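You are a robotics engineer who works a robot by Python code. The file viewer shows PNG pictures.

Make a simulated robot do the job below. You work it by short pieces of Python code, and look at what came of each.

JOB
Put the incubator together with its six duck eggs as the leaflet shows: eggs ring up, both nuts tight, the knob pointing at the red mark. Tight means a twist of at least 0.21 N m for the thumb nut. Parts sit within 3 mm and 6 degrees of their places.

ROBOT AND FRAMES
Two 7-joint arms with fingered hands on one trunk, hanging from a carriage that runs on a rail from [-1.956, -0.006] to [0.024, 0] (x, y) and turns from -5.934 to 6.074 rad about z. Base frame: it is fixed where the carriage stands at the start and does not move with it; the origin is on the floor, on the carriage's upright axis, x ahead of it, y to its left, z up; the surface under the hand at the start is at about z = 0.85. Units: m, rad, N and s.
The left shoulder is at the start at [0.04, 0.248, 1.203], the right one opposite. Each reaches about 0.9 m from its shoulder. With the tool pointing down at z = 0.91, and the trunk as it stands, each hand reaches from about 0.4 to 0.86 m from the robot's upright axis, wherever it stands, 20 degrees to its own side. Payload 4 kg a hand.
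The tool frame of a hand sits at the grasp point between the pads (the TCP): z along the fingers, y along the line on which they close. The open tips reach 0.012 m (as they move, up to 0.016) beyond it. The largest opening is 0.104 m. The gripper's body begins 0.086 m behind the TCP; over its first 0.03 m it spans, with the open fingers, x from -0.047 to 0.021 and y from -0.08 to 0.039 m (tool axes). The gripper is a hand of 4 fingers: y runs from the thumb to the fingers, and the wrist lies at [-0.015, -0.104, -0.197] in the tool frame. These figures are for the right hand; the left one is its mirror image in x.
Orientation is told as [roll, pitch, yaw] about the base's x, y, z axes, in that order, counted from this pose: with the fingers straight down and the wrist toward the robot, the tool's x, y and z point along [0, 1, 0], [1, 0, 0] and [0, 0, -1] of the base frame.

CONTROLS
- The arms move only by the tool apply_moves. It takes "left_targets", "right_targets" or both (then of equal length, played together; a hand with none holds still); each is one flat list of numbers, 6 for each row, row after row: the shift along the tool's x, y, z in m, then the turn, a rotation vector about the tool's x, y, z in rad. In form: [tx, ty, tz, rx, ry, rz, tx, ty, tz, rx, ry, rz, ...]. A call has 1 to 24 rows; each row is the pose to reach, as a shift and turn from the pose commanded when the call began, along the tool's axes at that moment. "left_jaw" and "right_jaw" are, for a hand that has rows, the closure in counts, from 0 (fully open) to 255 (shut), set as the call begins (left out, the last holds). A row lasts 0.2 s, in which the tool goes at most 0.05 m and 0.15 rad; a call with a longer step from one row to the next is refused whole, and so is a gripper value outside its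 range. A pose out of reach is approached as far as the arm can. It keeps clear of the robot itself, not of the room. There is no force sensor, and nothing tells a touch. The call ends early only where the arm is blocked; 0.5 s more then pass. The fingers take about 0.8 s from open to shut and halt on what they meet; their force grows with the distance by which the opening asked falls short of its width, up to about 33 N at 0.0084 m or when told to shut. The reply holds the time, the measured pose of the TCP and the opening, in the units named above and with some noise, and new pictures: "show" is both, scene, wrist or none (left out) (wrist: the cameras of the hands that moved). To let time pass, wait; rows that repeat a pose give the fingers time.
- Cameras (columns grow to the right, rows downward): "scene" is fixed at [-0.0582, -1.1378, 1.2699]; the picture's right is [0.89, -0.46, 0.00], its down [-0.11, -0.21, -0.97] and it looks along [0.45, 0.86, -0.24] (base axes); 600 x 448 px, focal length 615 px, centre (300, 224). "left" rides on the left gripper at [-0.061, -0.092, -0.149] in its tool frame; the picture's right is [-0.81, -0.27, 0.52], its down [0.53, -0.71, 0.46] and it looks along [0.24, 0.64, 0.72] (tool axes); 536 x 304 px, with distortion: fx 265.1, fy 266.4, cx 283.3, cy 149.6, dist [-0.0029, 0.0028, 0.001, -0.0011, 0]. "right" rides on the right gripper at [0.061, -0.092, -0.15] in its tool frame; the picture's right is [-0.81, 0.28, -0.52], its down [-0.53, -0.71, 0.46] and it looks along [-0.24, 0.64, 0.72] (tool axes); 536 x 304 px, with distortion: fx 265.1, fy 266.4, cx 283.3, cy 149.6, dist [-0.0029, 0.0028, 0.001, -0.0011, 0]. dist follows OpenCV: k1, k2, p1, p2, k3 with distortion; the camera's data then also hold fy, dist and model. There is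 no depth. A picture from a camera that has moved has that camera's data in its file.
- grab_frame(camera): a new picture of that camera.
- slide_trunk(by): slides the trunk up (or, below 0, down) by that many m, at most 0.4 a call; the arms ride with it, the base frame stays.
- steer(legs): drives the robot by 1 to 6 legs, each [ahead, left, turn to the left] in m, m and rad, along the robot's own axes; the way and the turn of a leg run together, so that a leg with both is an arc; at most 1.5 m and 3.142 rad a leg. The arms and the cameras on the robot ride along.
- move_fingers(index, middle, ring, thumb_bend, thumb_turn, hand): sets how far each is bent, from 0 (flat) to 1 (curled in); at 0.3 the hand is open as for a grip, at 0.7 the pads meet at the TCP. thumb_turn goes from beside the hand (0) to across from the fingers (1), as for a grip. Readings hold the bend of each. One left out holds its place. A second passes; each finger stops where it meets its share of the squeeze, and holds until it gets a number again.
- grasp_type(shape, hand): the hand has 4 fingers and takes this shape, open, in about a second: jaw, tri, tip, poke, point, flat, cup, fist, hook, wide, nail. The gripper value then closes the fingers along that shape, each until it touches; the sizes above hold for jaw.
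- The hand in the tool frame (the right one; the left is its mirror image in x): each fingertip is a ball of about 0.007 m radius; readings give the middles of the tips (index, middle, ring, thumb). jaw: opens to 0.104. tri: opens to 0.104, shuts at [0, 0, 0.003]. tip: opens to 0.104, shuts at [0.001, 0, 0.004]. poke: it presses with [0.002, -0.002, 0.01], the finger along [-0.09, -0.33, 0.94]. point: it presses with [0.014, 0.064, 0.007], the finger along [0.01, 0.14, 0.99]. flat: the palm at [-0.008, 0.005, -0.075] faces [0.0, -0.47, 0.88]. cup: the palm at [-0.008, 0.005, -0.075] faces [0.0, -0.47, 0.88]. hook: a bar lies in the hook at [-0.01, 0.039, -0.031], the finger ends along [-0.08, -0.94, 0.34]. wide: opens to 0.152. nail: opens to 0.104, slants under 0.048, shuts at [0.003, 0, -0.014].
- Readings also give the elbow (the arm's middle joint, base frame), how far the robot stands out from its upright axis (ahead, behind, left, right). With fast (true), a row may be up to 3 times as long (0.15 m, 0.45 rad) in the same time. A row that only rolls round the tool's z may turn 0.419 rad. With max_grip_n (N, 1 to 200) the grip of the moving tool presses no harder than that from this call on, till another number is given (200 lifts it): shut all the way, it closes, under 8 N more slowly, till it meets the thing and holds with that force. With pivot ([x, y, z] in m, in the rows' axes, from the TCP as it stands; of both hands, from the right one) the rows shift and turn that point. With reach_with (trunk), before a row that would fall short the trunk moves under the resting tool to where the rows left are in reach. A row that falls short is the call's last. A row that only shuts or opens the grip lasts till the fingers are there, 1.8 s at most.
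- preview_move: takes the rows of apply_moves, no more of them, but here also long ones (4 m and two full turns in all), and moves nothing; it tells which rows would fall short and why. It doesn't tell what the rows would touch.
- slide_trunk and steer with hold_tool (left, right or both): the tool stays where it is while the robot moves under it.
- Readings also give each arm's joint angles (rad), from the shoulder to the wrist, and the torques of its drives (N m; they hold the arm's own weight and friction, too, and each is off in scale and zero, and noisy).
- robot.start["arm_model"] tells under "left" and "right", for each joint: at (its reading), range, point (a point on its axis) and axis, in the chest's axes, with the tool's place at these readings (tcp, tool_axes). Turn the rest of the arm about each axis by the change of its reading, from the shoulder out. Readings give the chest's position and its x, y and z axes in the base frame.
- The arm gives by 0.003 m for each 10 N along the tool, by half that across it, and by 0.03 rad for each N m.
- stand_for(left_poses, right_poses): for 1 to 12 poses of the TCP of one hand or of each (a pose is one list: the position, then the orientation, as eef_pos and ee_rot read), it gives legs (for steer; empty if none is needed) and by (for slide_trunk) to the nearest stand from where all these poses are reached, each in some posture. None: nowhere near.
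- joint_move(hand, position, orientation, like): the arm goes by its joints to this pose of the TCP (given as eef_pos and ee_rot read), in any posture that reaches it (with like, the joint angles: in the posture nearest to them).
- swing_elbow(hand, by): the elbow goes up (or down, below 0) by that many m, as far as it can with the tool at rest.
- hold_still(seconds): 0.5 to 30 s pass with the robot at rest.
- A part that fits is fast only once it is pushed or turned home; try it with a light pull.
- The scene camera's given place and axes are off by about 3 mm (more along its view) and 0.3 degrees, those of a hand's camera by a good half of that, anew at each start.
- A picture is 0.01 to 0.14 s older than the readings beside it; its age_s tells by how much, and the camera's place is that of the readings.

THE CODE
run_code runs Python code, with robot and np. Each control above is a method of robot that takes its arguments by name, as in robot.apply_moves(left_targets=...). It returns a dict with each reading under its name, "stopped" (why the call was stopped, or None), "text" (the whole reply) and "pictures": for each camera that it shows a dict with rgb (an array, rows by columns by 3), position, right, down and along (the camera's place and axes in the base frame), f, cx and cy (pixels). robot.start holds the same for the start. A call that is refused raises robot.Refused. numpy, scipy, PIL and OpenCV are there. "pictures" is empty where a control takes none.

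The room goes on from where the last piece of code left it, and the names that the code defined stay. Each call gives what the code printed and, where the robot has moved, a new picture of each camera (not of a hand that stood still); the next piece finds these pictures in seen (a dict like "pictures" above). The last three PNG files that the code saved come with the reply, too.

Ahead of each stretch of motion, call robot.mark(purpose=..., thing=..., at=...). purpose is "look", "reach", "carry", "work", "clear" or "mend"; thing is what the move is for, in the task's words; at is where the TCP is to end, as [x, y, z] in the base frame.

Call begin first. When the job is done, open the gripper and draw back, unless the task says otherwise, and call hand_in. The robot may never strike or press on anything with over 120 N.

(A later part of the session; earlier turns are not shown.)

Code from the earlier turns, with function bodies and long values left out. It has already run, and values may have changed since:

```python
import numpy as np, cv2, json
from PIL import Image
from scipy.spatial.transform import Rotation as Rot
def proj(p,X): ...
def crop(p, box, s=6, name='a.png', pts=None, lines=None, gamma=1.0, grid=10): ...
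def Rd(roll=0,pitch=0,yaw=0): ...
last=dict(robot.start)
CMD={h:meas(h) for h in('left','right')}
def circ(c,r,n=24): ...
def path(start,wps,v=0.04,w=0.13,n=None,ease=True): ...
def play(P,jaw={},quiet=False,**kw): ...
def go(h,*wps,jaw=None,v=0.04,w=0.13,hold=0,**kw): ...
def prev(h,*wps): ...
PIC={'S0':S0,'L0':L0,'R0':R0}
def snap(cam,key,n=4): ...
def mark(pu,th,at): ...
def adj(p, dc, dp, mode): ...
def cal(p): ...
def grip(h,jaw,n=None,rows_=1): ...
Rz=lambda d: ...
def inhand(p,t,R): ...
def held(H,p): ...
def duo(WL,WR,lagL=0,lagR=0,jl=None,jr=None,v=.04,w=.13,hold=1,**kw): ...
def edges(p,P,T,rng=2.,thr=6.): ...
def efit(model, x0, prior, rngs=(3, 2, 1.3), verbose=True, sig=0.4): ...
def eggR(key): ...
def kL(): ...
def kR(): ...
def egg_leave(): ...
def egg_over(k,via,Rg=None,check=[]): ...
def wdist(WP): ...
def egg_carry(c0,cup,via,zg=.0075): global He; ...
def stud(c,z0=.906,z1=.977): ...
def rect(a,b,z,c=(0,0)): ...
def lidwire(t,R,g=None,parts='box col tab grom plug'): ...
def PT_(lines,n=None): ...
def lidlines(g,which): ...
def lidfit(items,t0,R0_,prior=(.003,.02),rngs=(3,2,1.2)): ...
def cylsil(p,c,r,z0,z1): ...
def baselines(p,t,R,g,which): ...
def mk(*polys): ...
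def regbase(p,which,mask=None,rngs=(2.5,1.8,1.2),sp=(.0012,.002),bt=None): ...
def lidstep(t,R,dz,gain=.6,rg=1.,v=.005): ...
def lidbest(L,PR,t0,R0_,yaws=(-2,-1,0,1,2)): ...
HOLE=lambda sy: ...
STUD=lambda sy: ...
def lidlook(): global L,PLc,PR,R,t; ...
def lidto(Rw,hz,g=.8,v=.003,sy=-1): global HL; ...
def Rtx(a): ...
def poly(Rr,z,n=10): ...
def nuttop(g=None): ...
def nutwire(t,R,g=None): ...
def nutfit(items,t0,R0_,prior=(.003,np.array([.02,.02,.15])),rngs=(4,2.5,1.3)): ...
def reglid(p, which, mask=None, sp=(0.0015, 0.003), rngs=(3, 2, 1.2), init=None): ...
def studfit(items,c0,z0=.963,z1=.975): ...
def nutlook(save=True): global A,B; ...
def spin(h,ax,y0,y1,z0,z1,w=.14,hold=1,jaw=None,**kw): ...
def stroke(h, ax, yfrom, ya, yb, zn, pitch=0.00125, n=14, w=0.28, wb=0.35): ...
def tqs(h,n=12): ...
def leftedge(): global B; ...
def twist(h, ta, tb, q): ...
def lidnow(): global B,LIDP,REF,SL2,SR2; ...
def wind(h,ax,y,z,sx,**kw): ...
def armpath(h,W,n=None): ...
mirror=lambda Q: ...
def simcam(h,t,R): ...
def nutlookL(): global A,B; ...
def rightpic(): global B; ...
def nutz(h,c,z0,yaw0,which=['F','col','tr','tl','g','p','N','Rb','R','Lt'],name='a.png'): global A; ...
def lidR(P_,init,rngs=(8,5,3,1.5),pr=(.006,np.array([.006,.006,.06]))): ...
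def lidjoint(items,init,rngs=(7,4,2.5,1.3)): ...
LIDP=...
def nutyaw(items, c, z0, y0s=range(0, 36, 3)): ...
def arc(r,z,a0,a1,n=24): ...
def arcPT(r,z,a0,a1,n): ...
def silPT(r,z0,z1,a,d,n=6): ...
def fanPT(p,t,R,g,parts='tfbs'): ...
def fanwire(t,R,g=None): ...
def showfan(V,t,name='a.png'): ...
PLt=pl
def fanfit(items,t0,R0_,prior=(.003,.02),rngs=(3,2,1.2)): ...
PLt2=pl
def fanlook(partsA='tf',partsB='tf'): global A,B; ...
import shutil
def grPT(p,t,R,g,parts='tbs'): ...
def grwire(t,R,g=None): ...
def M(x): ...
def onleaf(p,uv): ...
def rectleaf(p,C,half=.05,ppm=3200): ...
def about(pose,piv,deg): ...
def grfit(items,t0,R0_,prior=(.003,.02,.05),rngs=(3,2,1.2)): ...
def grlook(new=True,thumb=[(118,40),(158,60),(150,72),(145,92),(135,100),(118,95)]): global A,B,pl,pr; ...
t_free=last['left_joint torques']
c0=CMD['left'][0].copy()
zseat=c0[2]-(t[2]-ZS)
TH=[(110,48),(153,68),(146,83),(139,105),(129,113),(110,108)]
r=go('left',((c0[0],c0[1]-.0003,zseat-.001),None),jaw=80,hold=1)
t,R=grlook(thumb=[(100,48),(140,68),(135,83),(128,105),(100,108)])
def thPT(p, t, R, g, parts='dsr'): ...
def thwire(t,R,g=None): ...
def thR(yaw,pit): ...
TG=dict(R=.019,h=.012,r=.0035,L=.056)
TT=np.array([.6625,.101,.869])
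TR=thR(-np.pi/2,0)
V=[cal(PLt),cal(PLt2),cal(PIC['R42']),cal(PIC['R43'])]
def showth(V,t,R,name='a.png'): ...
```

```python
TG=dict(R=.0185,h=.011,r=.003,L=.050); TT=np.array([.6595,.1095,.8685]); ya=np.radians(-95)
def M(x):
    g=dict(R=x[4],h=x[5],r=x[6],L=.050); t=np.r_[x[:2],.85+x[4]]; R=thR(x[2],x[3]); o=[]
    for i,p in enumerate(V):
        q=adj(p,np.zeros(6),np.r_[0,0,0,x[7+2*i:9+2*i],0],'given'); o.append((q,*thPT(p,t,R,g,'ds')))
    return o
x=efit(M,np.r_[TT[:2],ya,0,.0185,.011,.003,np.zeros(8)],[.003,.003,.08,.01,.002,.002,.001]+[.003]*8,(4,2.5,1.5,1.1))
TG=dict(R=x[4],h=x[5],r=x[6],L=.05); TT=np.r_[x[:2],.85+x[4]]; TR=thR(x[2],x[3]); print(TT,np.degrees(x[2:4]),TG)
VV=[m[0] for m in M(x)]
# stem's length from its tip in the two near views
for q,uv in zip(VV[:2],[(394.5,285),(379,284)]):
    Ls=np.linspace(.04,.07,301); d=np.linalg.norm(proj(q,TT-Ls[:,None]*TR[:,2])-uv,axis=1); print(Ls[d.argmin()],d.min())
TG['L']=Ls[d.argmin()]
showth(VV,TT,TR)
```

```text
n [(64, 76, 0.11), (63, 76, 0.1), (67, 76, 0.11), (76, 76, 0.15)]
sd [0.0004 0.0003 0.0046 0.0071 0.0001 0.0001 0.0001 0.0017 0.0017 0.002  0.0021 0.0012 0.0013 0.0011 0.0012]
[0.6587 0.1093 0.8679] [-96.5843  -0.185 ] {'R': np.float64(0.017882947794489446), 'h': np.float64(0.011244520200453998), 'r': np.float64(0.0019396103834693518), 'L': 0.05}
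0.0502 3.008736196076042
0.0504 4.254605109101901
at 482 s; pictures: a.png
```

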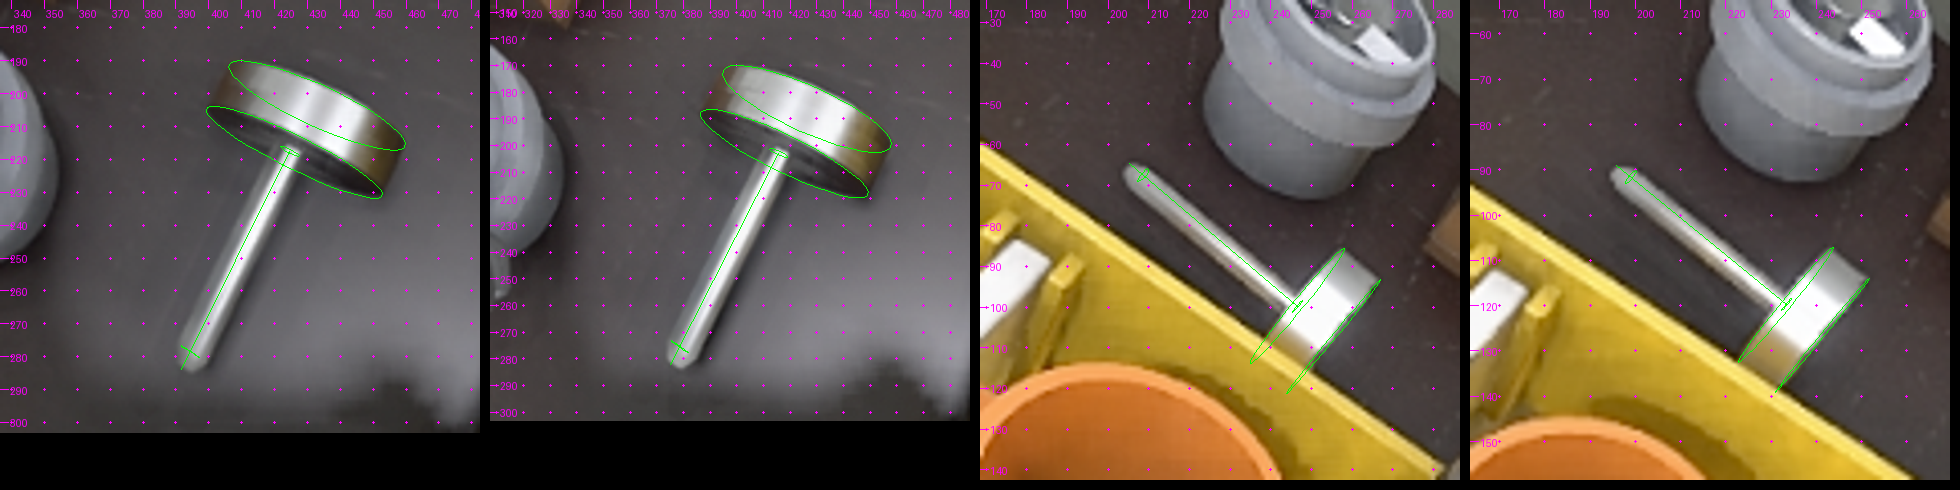

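```python
TG=dict(R=.018,h=.0112,r=.003,L=.0505); TT=np.array([.6587,.1093,.868]); TR=thR(np.radians(-94.8),0)
showth(VV,TT,TR)
sd=-TR[:,2]; ps_=TT+sd*.030
RT_=Rd(0,0,np.degrees(np.arctan2(sd[1],sd[0]))-90)@Rtx(27); print(RT_)
tg=ps_-RT_@np.array([0,0,.0035]); print(tg)
c=CMD['left'][0]
W1=[((c[0],c[1],1.045),CMD['left'][1]),((0.62,0.115,1.045),Rd(0,0,0)@Rtx(15)),((0.678,0.139,0.99),RT_),(tg+[.014,0,.036],RT_)]
def horiz(th): 
    z=np.array([np.cos(np.radians(th)),np.sin(np.radians(th)),0]); x=np.array([0,0,-1.]); return np.c_[x,np.cross(z,x),z]
RH=horiz(-78); tH=np.array([0.53,-0.035,1.075])
def slerp(Ra,Rb,f): return Ra@Rot.from_rotvec(Rot.from_matrix(Ra.T@Rb).as_rotvec()*f).as_matrix()
W2=[(tg+[.008,0,.03],RT_),((0.672,0.135,1.0),RT_),((0.62,0.07,1.075),slerp(RT_,RH,.5)),(tH,RH)]
for p_,e_,w_,q,e in armpath('left',W1+[(tg,RT_)]+W2)[::2]: print(p_.round(3),e_.round(3),w_.round(3),q.round(2),round(e*1000,1))
prev('left',*(W1+[(tg,RT_)]))
prev('right',((0.53,-0.06,1.14),Rd(0,0,25)),((0.53,-0.035,1.112),Rd(0,0,25)),((0.524,-0.025,1.04),Rd(0,0,25)),((0.524,-0.025,.98),Rd(0,0,25)))
```

```text
[[ 0.0837  0.8879 -0.4524]
 [ 0.9965 -0.0746  0.038 ]
 [ 0.     -0.454  -0.891 ]]
[0.6628 0.1391 0.8711]
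[0.529 0.051 1.028] [0.331 0.386 1.261] [0.423 0.048 1.225] [ 1.76  0.53 -1.73  1.94  1.05 -1.48  1.64] 0.0
[0.578 0.086 1.045] [0.325 0.399 1.259] [0.502 0.093 1.255] [ 1.75  0.57 -1.67  1.71  1.24 -1.38  1.26] 0.0
[0.639 0.123 1.027] [0.34  0.372 1.239] [0.604 0.138 1.248] [ 1.67  0.48 -1.63  1.3   1.43 -1.37  0.81] 0.0
[0.678 0.139 0.969] [0.36  0.311 1.206] [0.675 0.154 1.192] [ 1.56  0.29 -1.62  0.84  1.52 -1.37  0.47] 0.0
[0.671 0.139 0.893] [0.357 0.311 1.171] [0.669 0.154 1.116] [ 1.46  0.29 -1.65  0.83  1.48 -1.26  0.49] 0.0
[0.671 0.138 0.925] [0.358 0.316 1.186] [0.669 0.153 1.148] [ 1.5   0.3  -1.64  0.87  1.49 -1.31  0.5 ] 0.0
[0.672 0.134 1.001] [0.358 0.318 1.221] [0.669 0.151 1.224] [ 1.61  0.31 -1.6   0.89  1.53 -1.42  0.51] 0.0
[0.656 0.115 1.023] [0.341 0.374 1.216] [0.635 0.18  1.236] [ 1.58  0.49 -1.52  1.16  1.57 -1.29  0.7 ] 0.0
[0.641 0.096 1.045] [0.318 0.418 1.204] [0.598 0.204 1.236] [ 1.54  0.64 -1.45  1.38  1.59 -1.12  0.87] 0.0
[0.626 0.077 1.067] [0.295 0.451 1.19 ] [0.559 0.22  1.226] [ 1.47  0.76 -1.39  1.58  1.57 -0.91  1.04] 0.0
[0.603 0.05  1.075] [0.272 0.474 1.17 ] [0.513 0.218 1.193] [ 1.37  0.86 -1.37  1.78  1.42 -0.66  1.31] 0.0
[0.576 0.019 1.075] [0.252 0.48  1.123] [0.464 0.199 1.146] [ 1.14  0.88 -1.24  1.95  0.96 -0.48  1.75] 0.0
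[ 0.55  -0.012  1.075] [0.22  0.452 1.029] [0.419 0.168 1.097] [ 0.71  0.75 -0.93  2.05  0.43 -0.47  2.07] 0.0
[ 0.53  -0.035  1.075] [0.178 0.401 0.957] [0.387 0.136 1.06 ] [ 0.42  0.55 -0.76  2.09  0.12 -0.44  2.15] 0.0
every row is in reach
left fingertips at the last pose, as now bent (base frame): [[0.697, 0.128, 0.85], [0.698, 0.146, 0.85], [0.688, 0.162, 0.931], [0.623, 0.143, 0.889]]
right hand would fall short: row 4 (row 4: the arm would meet the other arm; short by 0.045 m and 0.0 rad; the last pose is in reach with the trunk moved by -0.05 m; with reach_with the robot looks for a place from which the rows are in reach)
right fingertips at the last pose, as now bent (base frame): [[0.545, -0.005, 0.976], [0.553, -0.022, 0.976], [0.528, -0.051, 1.036], [0.497, -0.037, 0.978]]
at 482 s; pictures: scene, a.png
```

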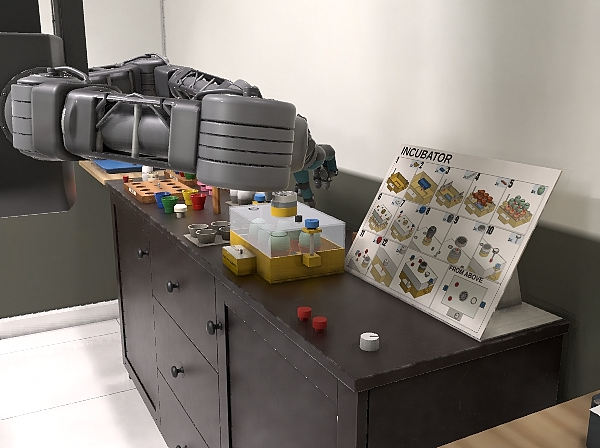

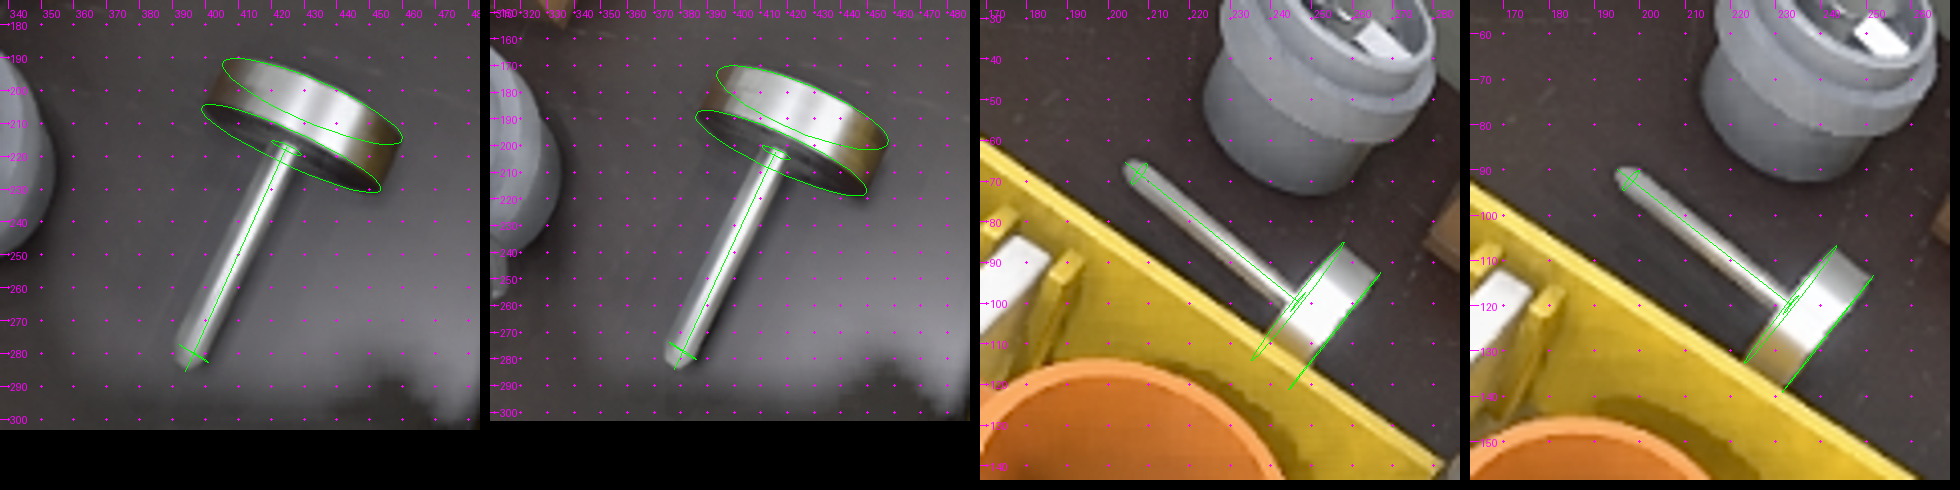

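```python
mark('reach','thermometer',tg)
P_=path(CMD['left'],W1,.032,.13)
play({'left':P_[:2]},quiet=True)
play({'left':P_[2:]+[P_[-1]]*2},{'left':214})
pl=snap('left',kL()); p=cal(pl); print(last['left_fingertips'])
crop(p,(0,0,536,304),3,'a.png',lines=thwire(TT,TR)+lidwire(*LIDP),grid=50,gamma=.8)
pr=snap('right',kR()); crop(pr,(100,20,330,230),5,'b.png',gamma=.8,grid=50)
```

```text
left t=485.9 pos [0.6767 0.1391 0.9088] rpy [-0.1 27.  -4.6] err mm [-0.1  0.   1.7] deg [-0.1 -0.   0.2] w 0.0161 q [1.49, 0.27, -1.66, 0.8, 1.51, -1.28, 0.47]
[[-0.0083, 0.0148, 0.0035], [0.0088, 0.0149, 0.0042], [0.0252, -0.0067, -0.056], [-0.0001, -0.016, 0.0032]]
at 486 s; pictures: scene, left, a.png, b.png
```

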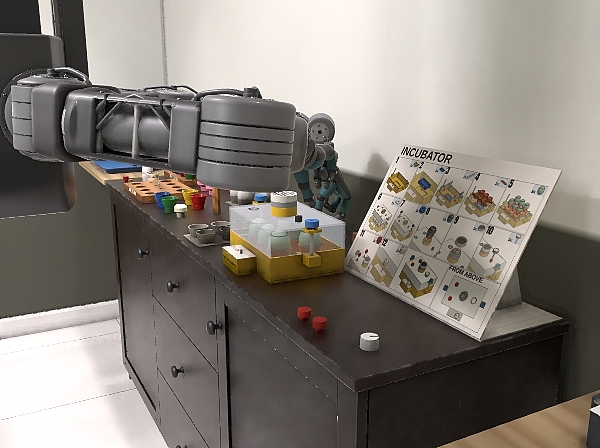

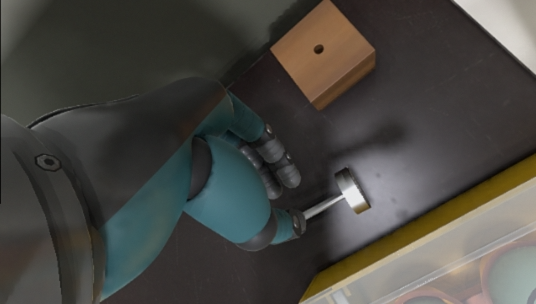

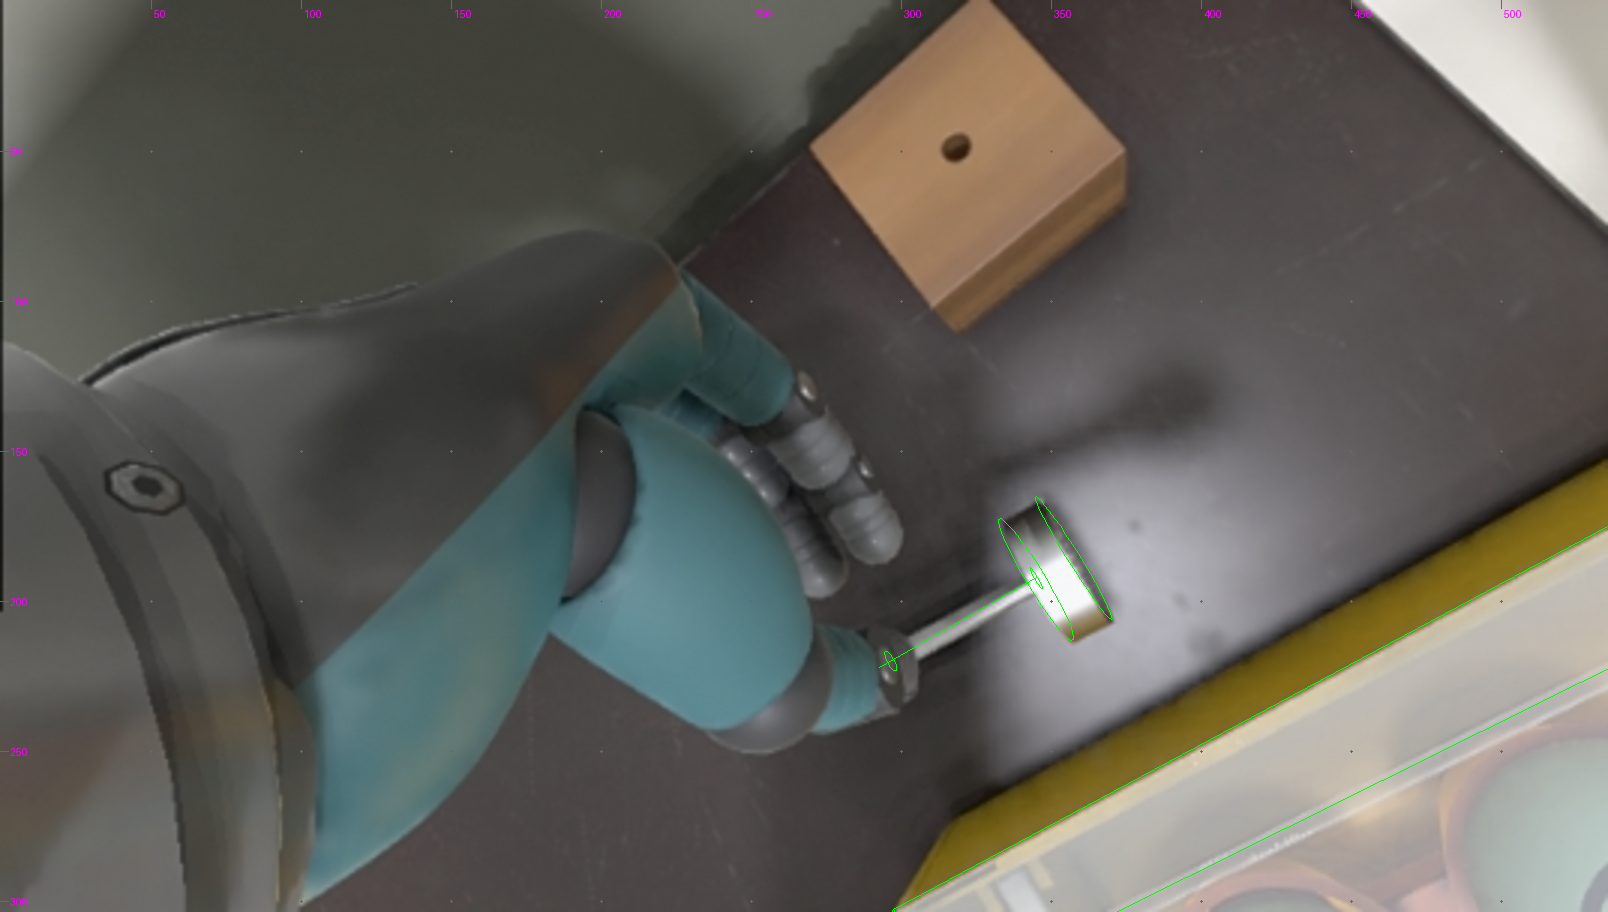

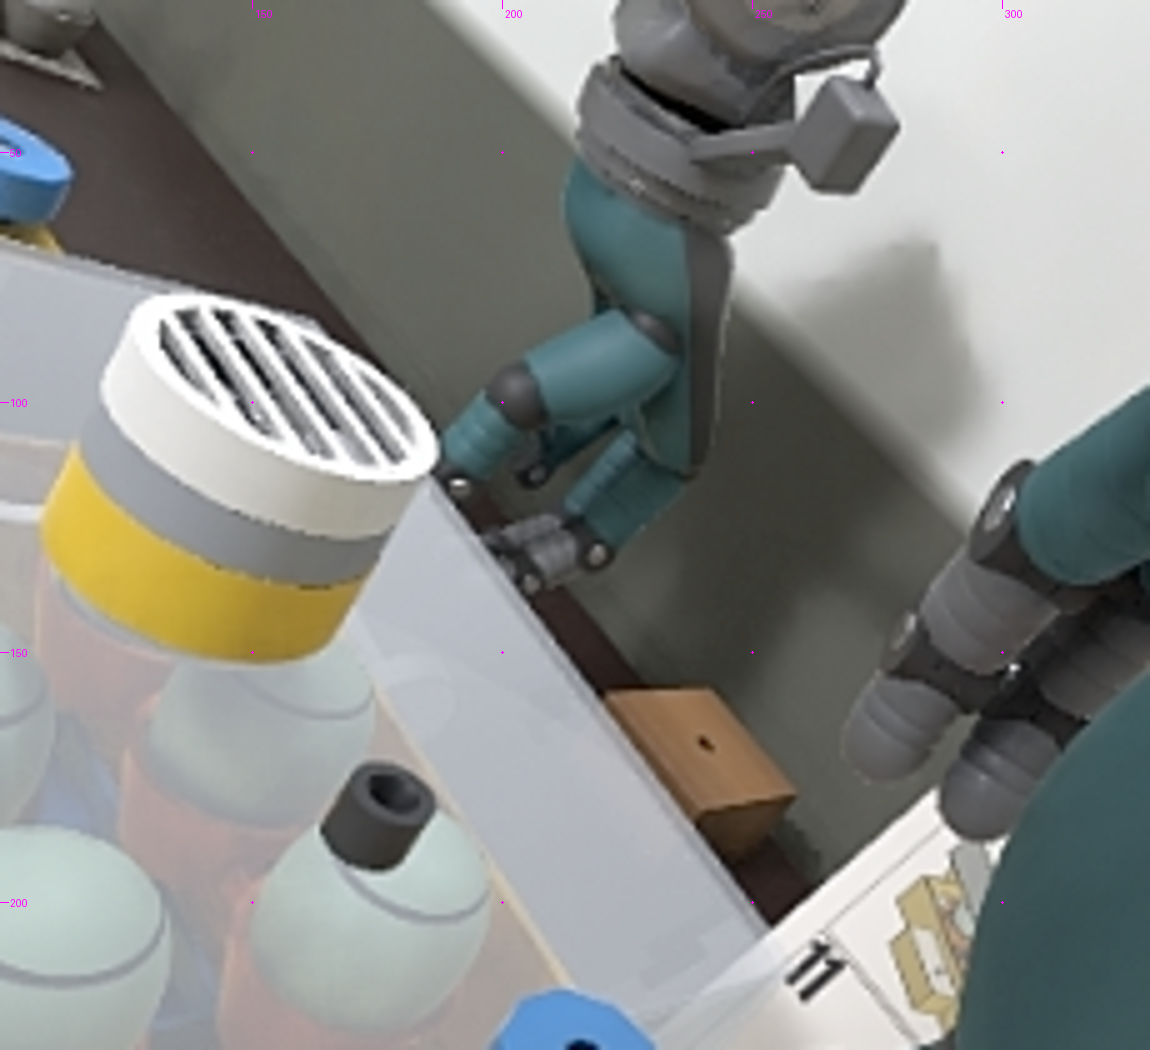

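```python
def thfit(items,t0,R0_,prior=(.003,.04),rngs=(3,2,1.2)):
    S=[]
    for p,parts,m in items:
        P_,T_=thPT(p,t0,R0_,TG,parts); k=np.ones(len(P_),bool) if m is None else m(proj(p,P_)); S.append((p,(P_[k]-t0)@R0_,T_[k]@R0_))
    def M(x):
        R=R0_@Rot.from_rotvec(np.r_[x[3:5],0]).as_matrix(); return [(p,t0+x[:3]+P_@R.T,T_@R.T) for p,P_,T_ in S]
    x=efit(M,np.zeros(5),np.r_[np.ones(3)*prior[0],np.ones(2)*prior[1]],rngs); return t0+x[:3],R0_@Rot.from_rotvec(np.r_[x[3:5],0]).as_matrix()
def threl(p,t,R):
    h=inhand(p,t,R); print('dial back in hand',(h[0]*1000).round(1),'axis',h[1][:,2].round(3),'stem at x=0',((h[0]-h[1][:,2]*h[0][0]/h[1][0,2])*1000).round(1)); return h
t,R=thfit([(p,'d',None)],TT,TR,prior=(np.array([.002,.002,.0007]),np.array([.003,.02]))); print(t,R[:,2]); h=threl(p,t,R)
want=np.array([-.029,.0008,.0035])
s0=h[0]-h[1][:,2]*.030
dd=s0-np.array([.001,.0008,.0035]); print(dd)
tg=CMD['left'][0]+RT_@dd; print(tg)
go('left',(tg-RT_[:,2]*.022,RT_),(tg-RT_[:,2]*.004,RT_),v=.01,hold=2)
pl=snap('left',kL()); p=cal(pl)
t,R=thfit([(p,'d',None)],t,R,prior=(np.array([.002,.002,.0007]),np.array([.003,.02]))); print(t,R[:,2]); h=threl(p,t,R)
crop(p,(230,130,400,270),7,'a.png',lines=thwire(t,R),gamma=.8)
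```

```text
n [(48, 48, 0.17)]
sd [0.0003 0.0002 0.0007 0.003  0.0103]
[0.6577 0.109  0.8678] [-0.0998 -0.995   0.0002]
dial back in hand [-31.8   5.4  44. ] axis [-1.    -0.017  0.008] stem at x=0 [ 0.   6.  43.8]
[-0.0029  0.0051  0.0403]
[0.6629 0.1374 0.8689]
left t=487.3 pos [0.6646 0.1375 0.8747] rpy [-0.1 27.  -4.6] err mm [-0.1  0.3  2.3] deg [-0.1 -0.   0.2] w 0.0161 q [1.44, 0.3, -1.67, 0.87, 1.48, -1.23, 0.51]
n [(44, 48, 0.13)]
sd [0.0002 0.0002 0.0007 0.003  0.0094]
[0.6573 0.1097 0.8677] [-0.1051 -0.9945  0.0002]
dial back in hand [-29.7   0.1   5.8] axis [-1.    -0.023  0.011] stem at x=0 [0.  0.8 5.4]
at 487 s; pictures: scene, left, a.png
```

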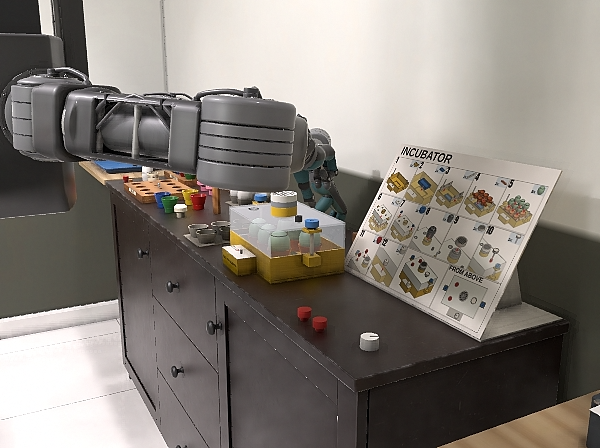

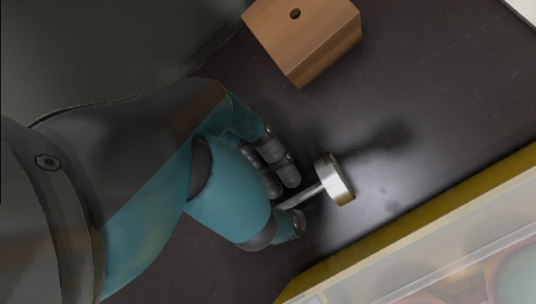

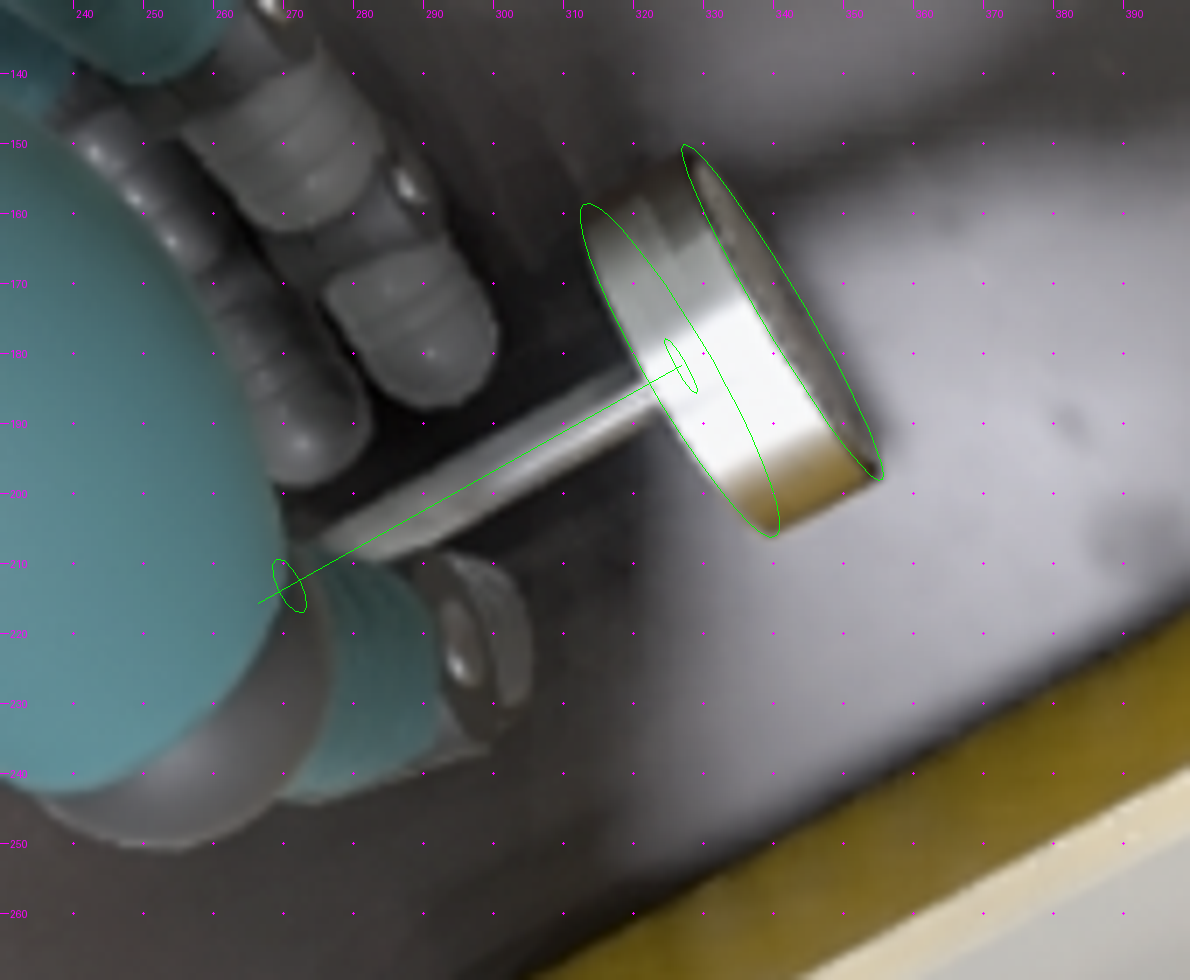

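```python
go('left',(CMD['left'][0]+RT_[:,2]*.0027,RT_),v=.003,hold=1)
grip('left',255,7)
pl=snap('left',kL()); p=cal(pl)
t,R=thfit([(p,'d',None)],t,R,prior=(np.array([.002,.002,.001]),np.array([.02,.05])),rngs=(4,2.5,1.3)); print(t,R[:,2]); h=threl(p,t,R)
crop(p,(230,130,400,270),7,'a.png',lines=thwire(t,R),gamma=.8)
```

```text
left t=487.8 pos [0.6624 0.1371 0.8713] rpy [-0.  27.1 -4.7] err mm [-1.1 -0.2  1.3] deg [0.  0.1 0.1] w 0.0161 q [1.43, 0.3, -1.67, 0.87, 1.47, -1.23, 0.52]
left t=488.9 pos [0.6626 0.137  0.8715] rpy [-0.1 26.9 -4.7] err mm [-0.9 -0.3  1.5] deg [-0.1 -0.1  0.2] w 0.0005 q [1.43, 0.3, -1.67, 0.87, 1.47, -1.23, 0.52]
tips [[-0.0093, 0.0081, 0.0039], [0.0092, 0.0073, 0.0048], [0.0248, -0.0067, -0.058], [0.0001, -0.0104, 0.0031]] [0.69, 0.69, 0.96, 0.69, 1.0]
n [(36, 48, 0.22)]
sd [0.0004 0.0003 0.0009 0.0175 0.0132]
[0.6565 0.109  0.8676] [-0.0163 -0.9999  0.002 ]
dial back in hand [-29.4  -1.2   3.8] axis [-0.998  0.057 -0.031] stem at x=0 [ 0.  -2.9  4.7]
at 489 s; pictures: scene, left, a.png
```

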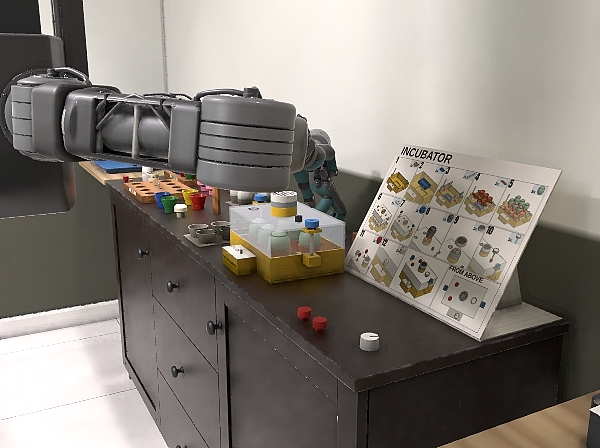

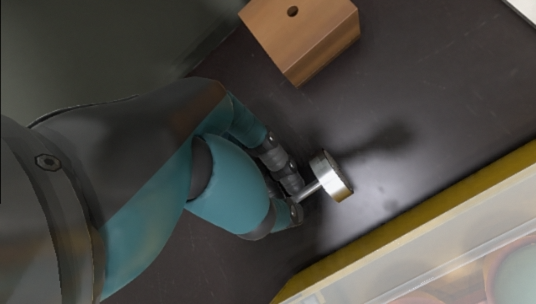

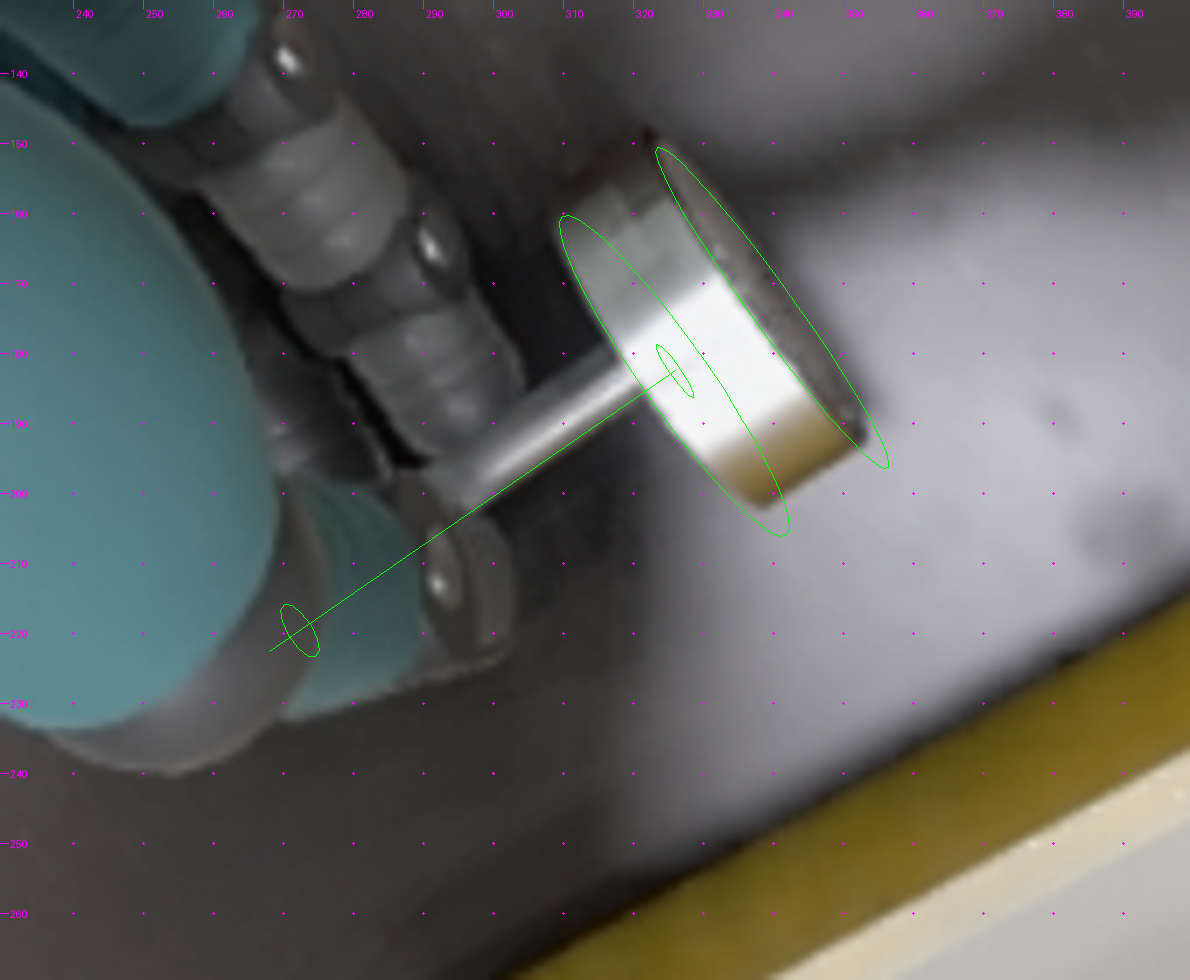

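```python
def thsearch(p,t,R,parts='d',m=None,prior=(.003,.05)):
    best=None
    import io,contextlib
    for d in [(0,0,0),(1,0,0),(-1,0,0),(0,1,0),(0,-1,0),(0,0,1),(0,0,-1)]:
        with contextlib.redirect_stdout(io.StringIO()):
            a,b=thfit([(p,parts,m)],t+np.array(d)*.002,R,prior=prior,rngs=(3,2,1.3))
        P_,T_=thPT(p,a,b,TG,parts); k=np.ones(len(P_),bool) if m is None else m(proj(p,P_)); P_,T_=P_[k],T_[k]
        e=edges(p,P_,T_,1.5); r=np.abs(((proj(p,P_)-e[0])*e[1]).sum(1)); sc=np.where(e[2],np.minimum(r,1),1).mean()
        if best is None or sc<best[0]: best=(sc,a,b)
    print('score',round(best[0],2)); return best[1],best[2]
t,R=thsearch(p,t,R,prior=(np.array([.002,.002,.001]),.04)); h=threl(p,t,R); HT=h
mark('carry','thermometer',(0.53,-0.035,1.075))
go('left',(CMD['left'][0]+[.002,0,.004],RT_),(CMD['left'][0]+[.008,0,.03],RT_),v=.008,hold=2,jaw=255,max_grip_n=13); print(last['left_fingertips'])
pl=snap('left',kL()); p=cal(pl)
t,R=thsearch(p,*held(HT,p),prior=(.001,.04)); h=threl(p,t,R)
crop(p,(230,130,400,270),7,'a.png',lines=thwire(t,R),gamma=.8)
```

```text
score 0.33
dial back in hand [-29.4   1.5   2.7] axis [-0.999  0.03  -0.032] stem at x=0 [0.  0.7 3.6]
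left t=490.5 pos [0.671  0.1369 0.9021] rpy [-0.1 26.9 -4.7] err mm [-0.5 -0.4  2.1] deg [-0.1 -0.1  0.2] w 0.0 q [1.47, 0.29, -1.64, 0.85, 1.48, -1.28, 0.5]
[[-0.0094, 0.0075, 0.004], [0.0076, 0.0058, 0.0045], [0.0241, -0.0036, -0.0666], [-0.0008, -0.0088, 0.0032]]
score 0.24
dial back in hand [-29.7   3.3   4.1] axis [-0.997  0.068 -0.044] stem at x=0 [0.  1.3 5.5]
at 491 s; pictures: scene, left, a.png
```

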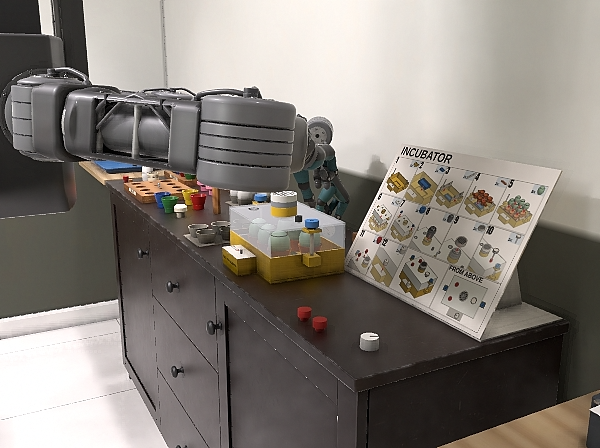

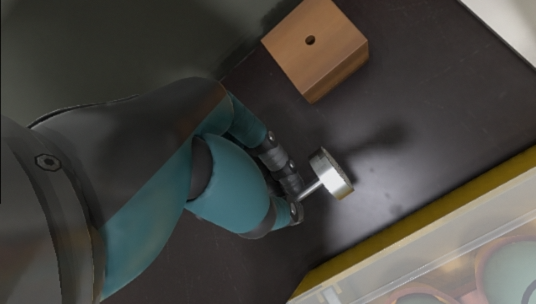

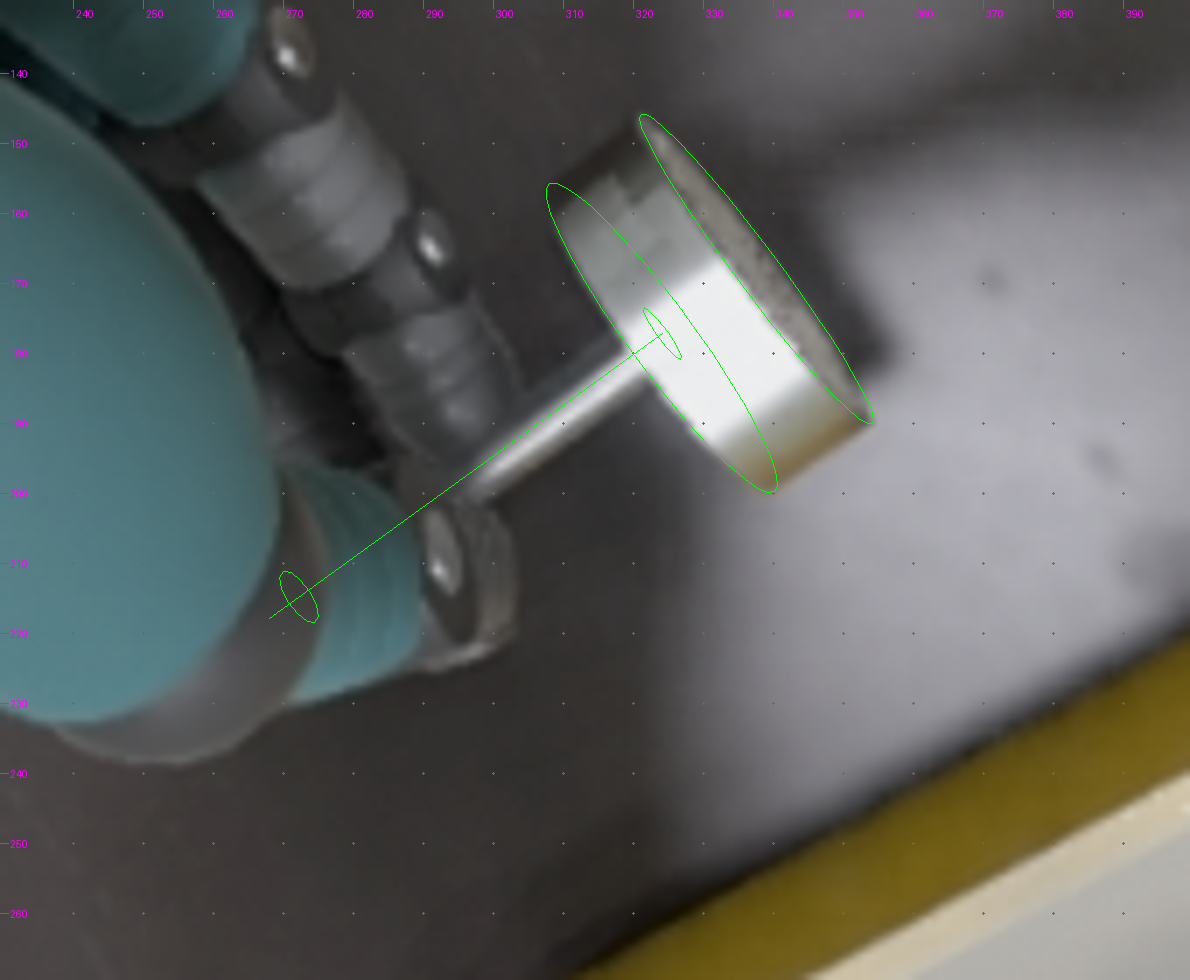

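```python
HT=h
def upright(R_tool,H):
    a=R_tool@H[1][:,2]; v=np.cross(a,[0,0,1.]); s=np.linalg.norm(v); return Rot.from_rotvec(v/s*np.arcsin(s)).as_matrix()@R_tool
RH2=slerp(RH,upright(RH,HT),.7); tH=np.array([.53,-.035,1.075])
WL=[((0.676,0.134,0.99),RT_),((0.66,0.11,1.045),slerp(RT_,RH2,.2)),((0.615,0.06,1.08),slerp(RT_,RH2,.55)),(tH,RH2)]
RR=Rd(0,0,22); dc=tH+RH2@HT[0]; print(dc)
WR=[((0.522,-0.105,1.11),Rd(0,0,30)@Rtx(-14)),((dc[0],dc[1]-.03,1.17),RR),((dc[0],dc[1],1.165),RR)]
prev('left',*WL); prev('right',*WR)
duo(WL,WR,lagR=1,jr=130,v=.028,w=.11,hold=3)
pl=snap('left',kL()); pr=snap('right',kR()); print(last['left_fingertips'],last['right_fingertips'],last['left_elbow'])
t0,R0=held(HT,cal(pl)); print(t0,R0[:,2])
crop(cal(pl),(0,0,536,304),3,'a.png',lines=thwire(t0,R0)+lidwire(*LIDP),grid=50)
crop(cal(pr),(0,0,536,304),3,'b.png',lines=thwire(t0,R0)+lidwire(*LIDP),grid=50)
```

```text
[ 0.5329 -0.0396  1.1047]
every row is in reach
left fingertips at the last pose, as now bent (base frame): [[0.537, -0.037, 1.085], [0.537, -0.038, 1.069], [0.513, 0.03, 1.052], [0.522, -0.039, 1.076]]
every row is in reach
right fingertips at the last pose, as now bent (base frame): [[0.555, -0.021, 1.161], [0.562, -0.038, 1.161], [0.536, -0.066, 1.221], [0.506, -0.051, 1.163]]
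left t=495.4 pos [ 0.5296 -0.0335  1.0755] rpy [-88.   -2.8  12.1] err mm [-0.4  1.5  0.5] deg [ 0.2 -0.   0.2] w 0.0012 q [0.51, 0.63, -0.85, 2.1, -0.01, -0.44, 2.31]
right t=495.4 pos [ 0.5344 -0.0404  1.1649] rpy [ 0.  -0.2 21.9] err mm [ 1.5 -0.8 -0.1] deg [ 0.1 -0.2 -0.1] w 0.0489 q [1.9, 0.62, -1.53, 1.84, 1.4, -1.3, 0.9]
[[-0.0094, 0.0075, 0.004], [0.0091, 0.0064, 0.0041], [0.0241, -0.0036, -0.0666], [0.0001, -0.0073, 0.003]] [[0.0094, 0.033, 0.0037], [-0.0083, 0.0319, 0.0038], [-0.0247, -0.0069, -0.0557], [0.0, -0.0324, 0.0031]] [0.1961, 0.4193, 0.9781]
[ 0.5308 -0.0389  1.1045] [0.018  0.0152 0.9997]
at 495 s; pictures: scene, right, left, a.png, b.png
```

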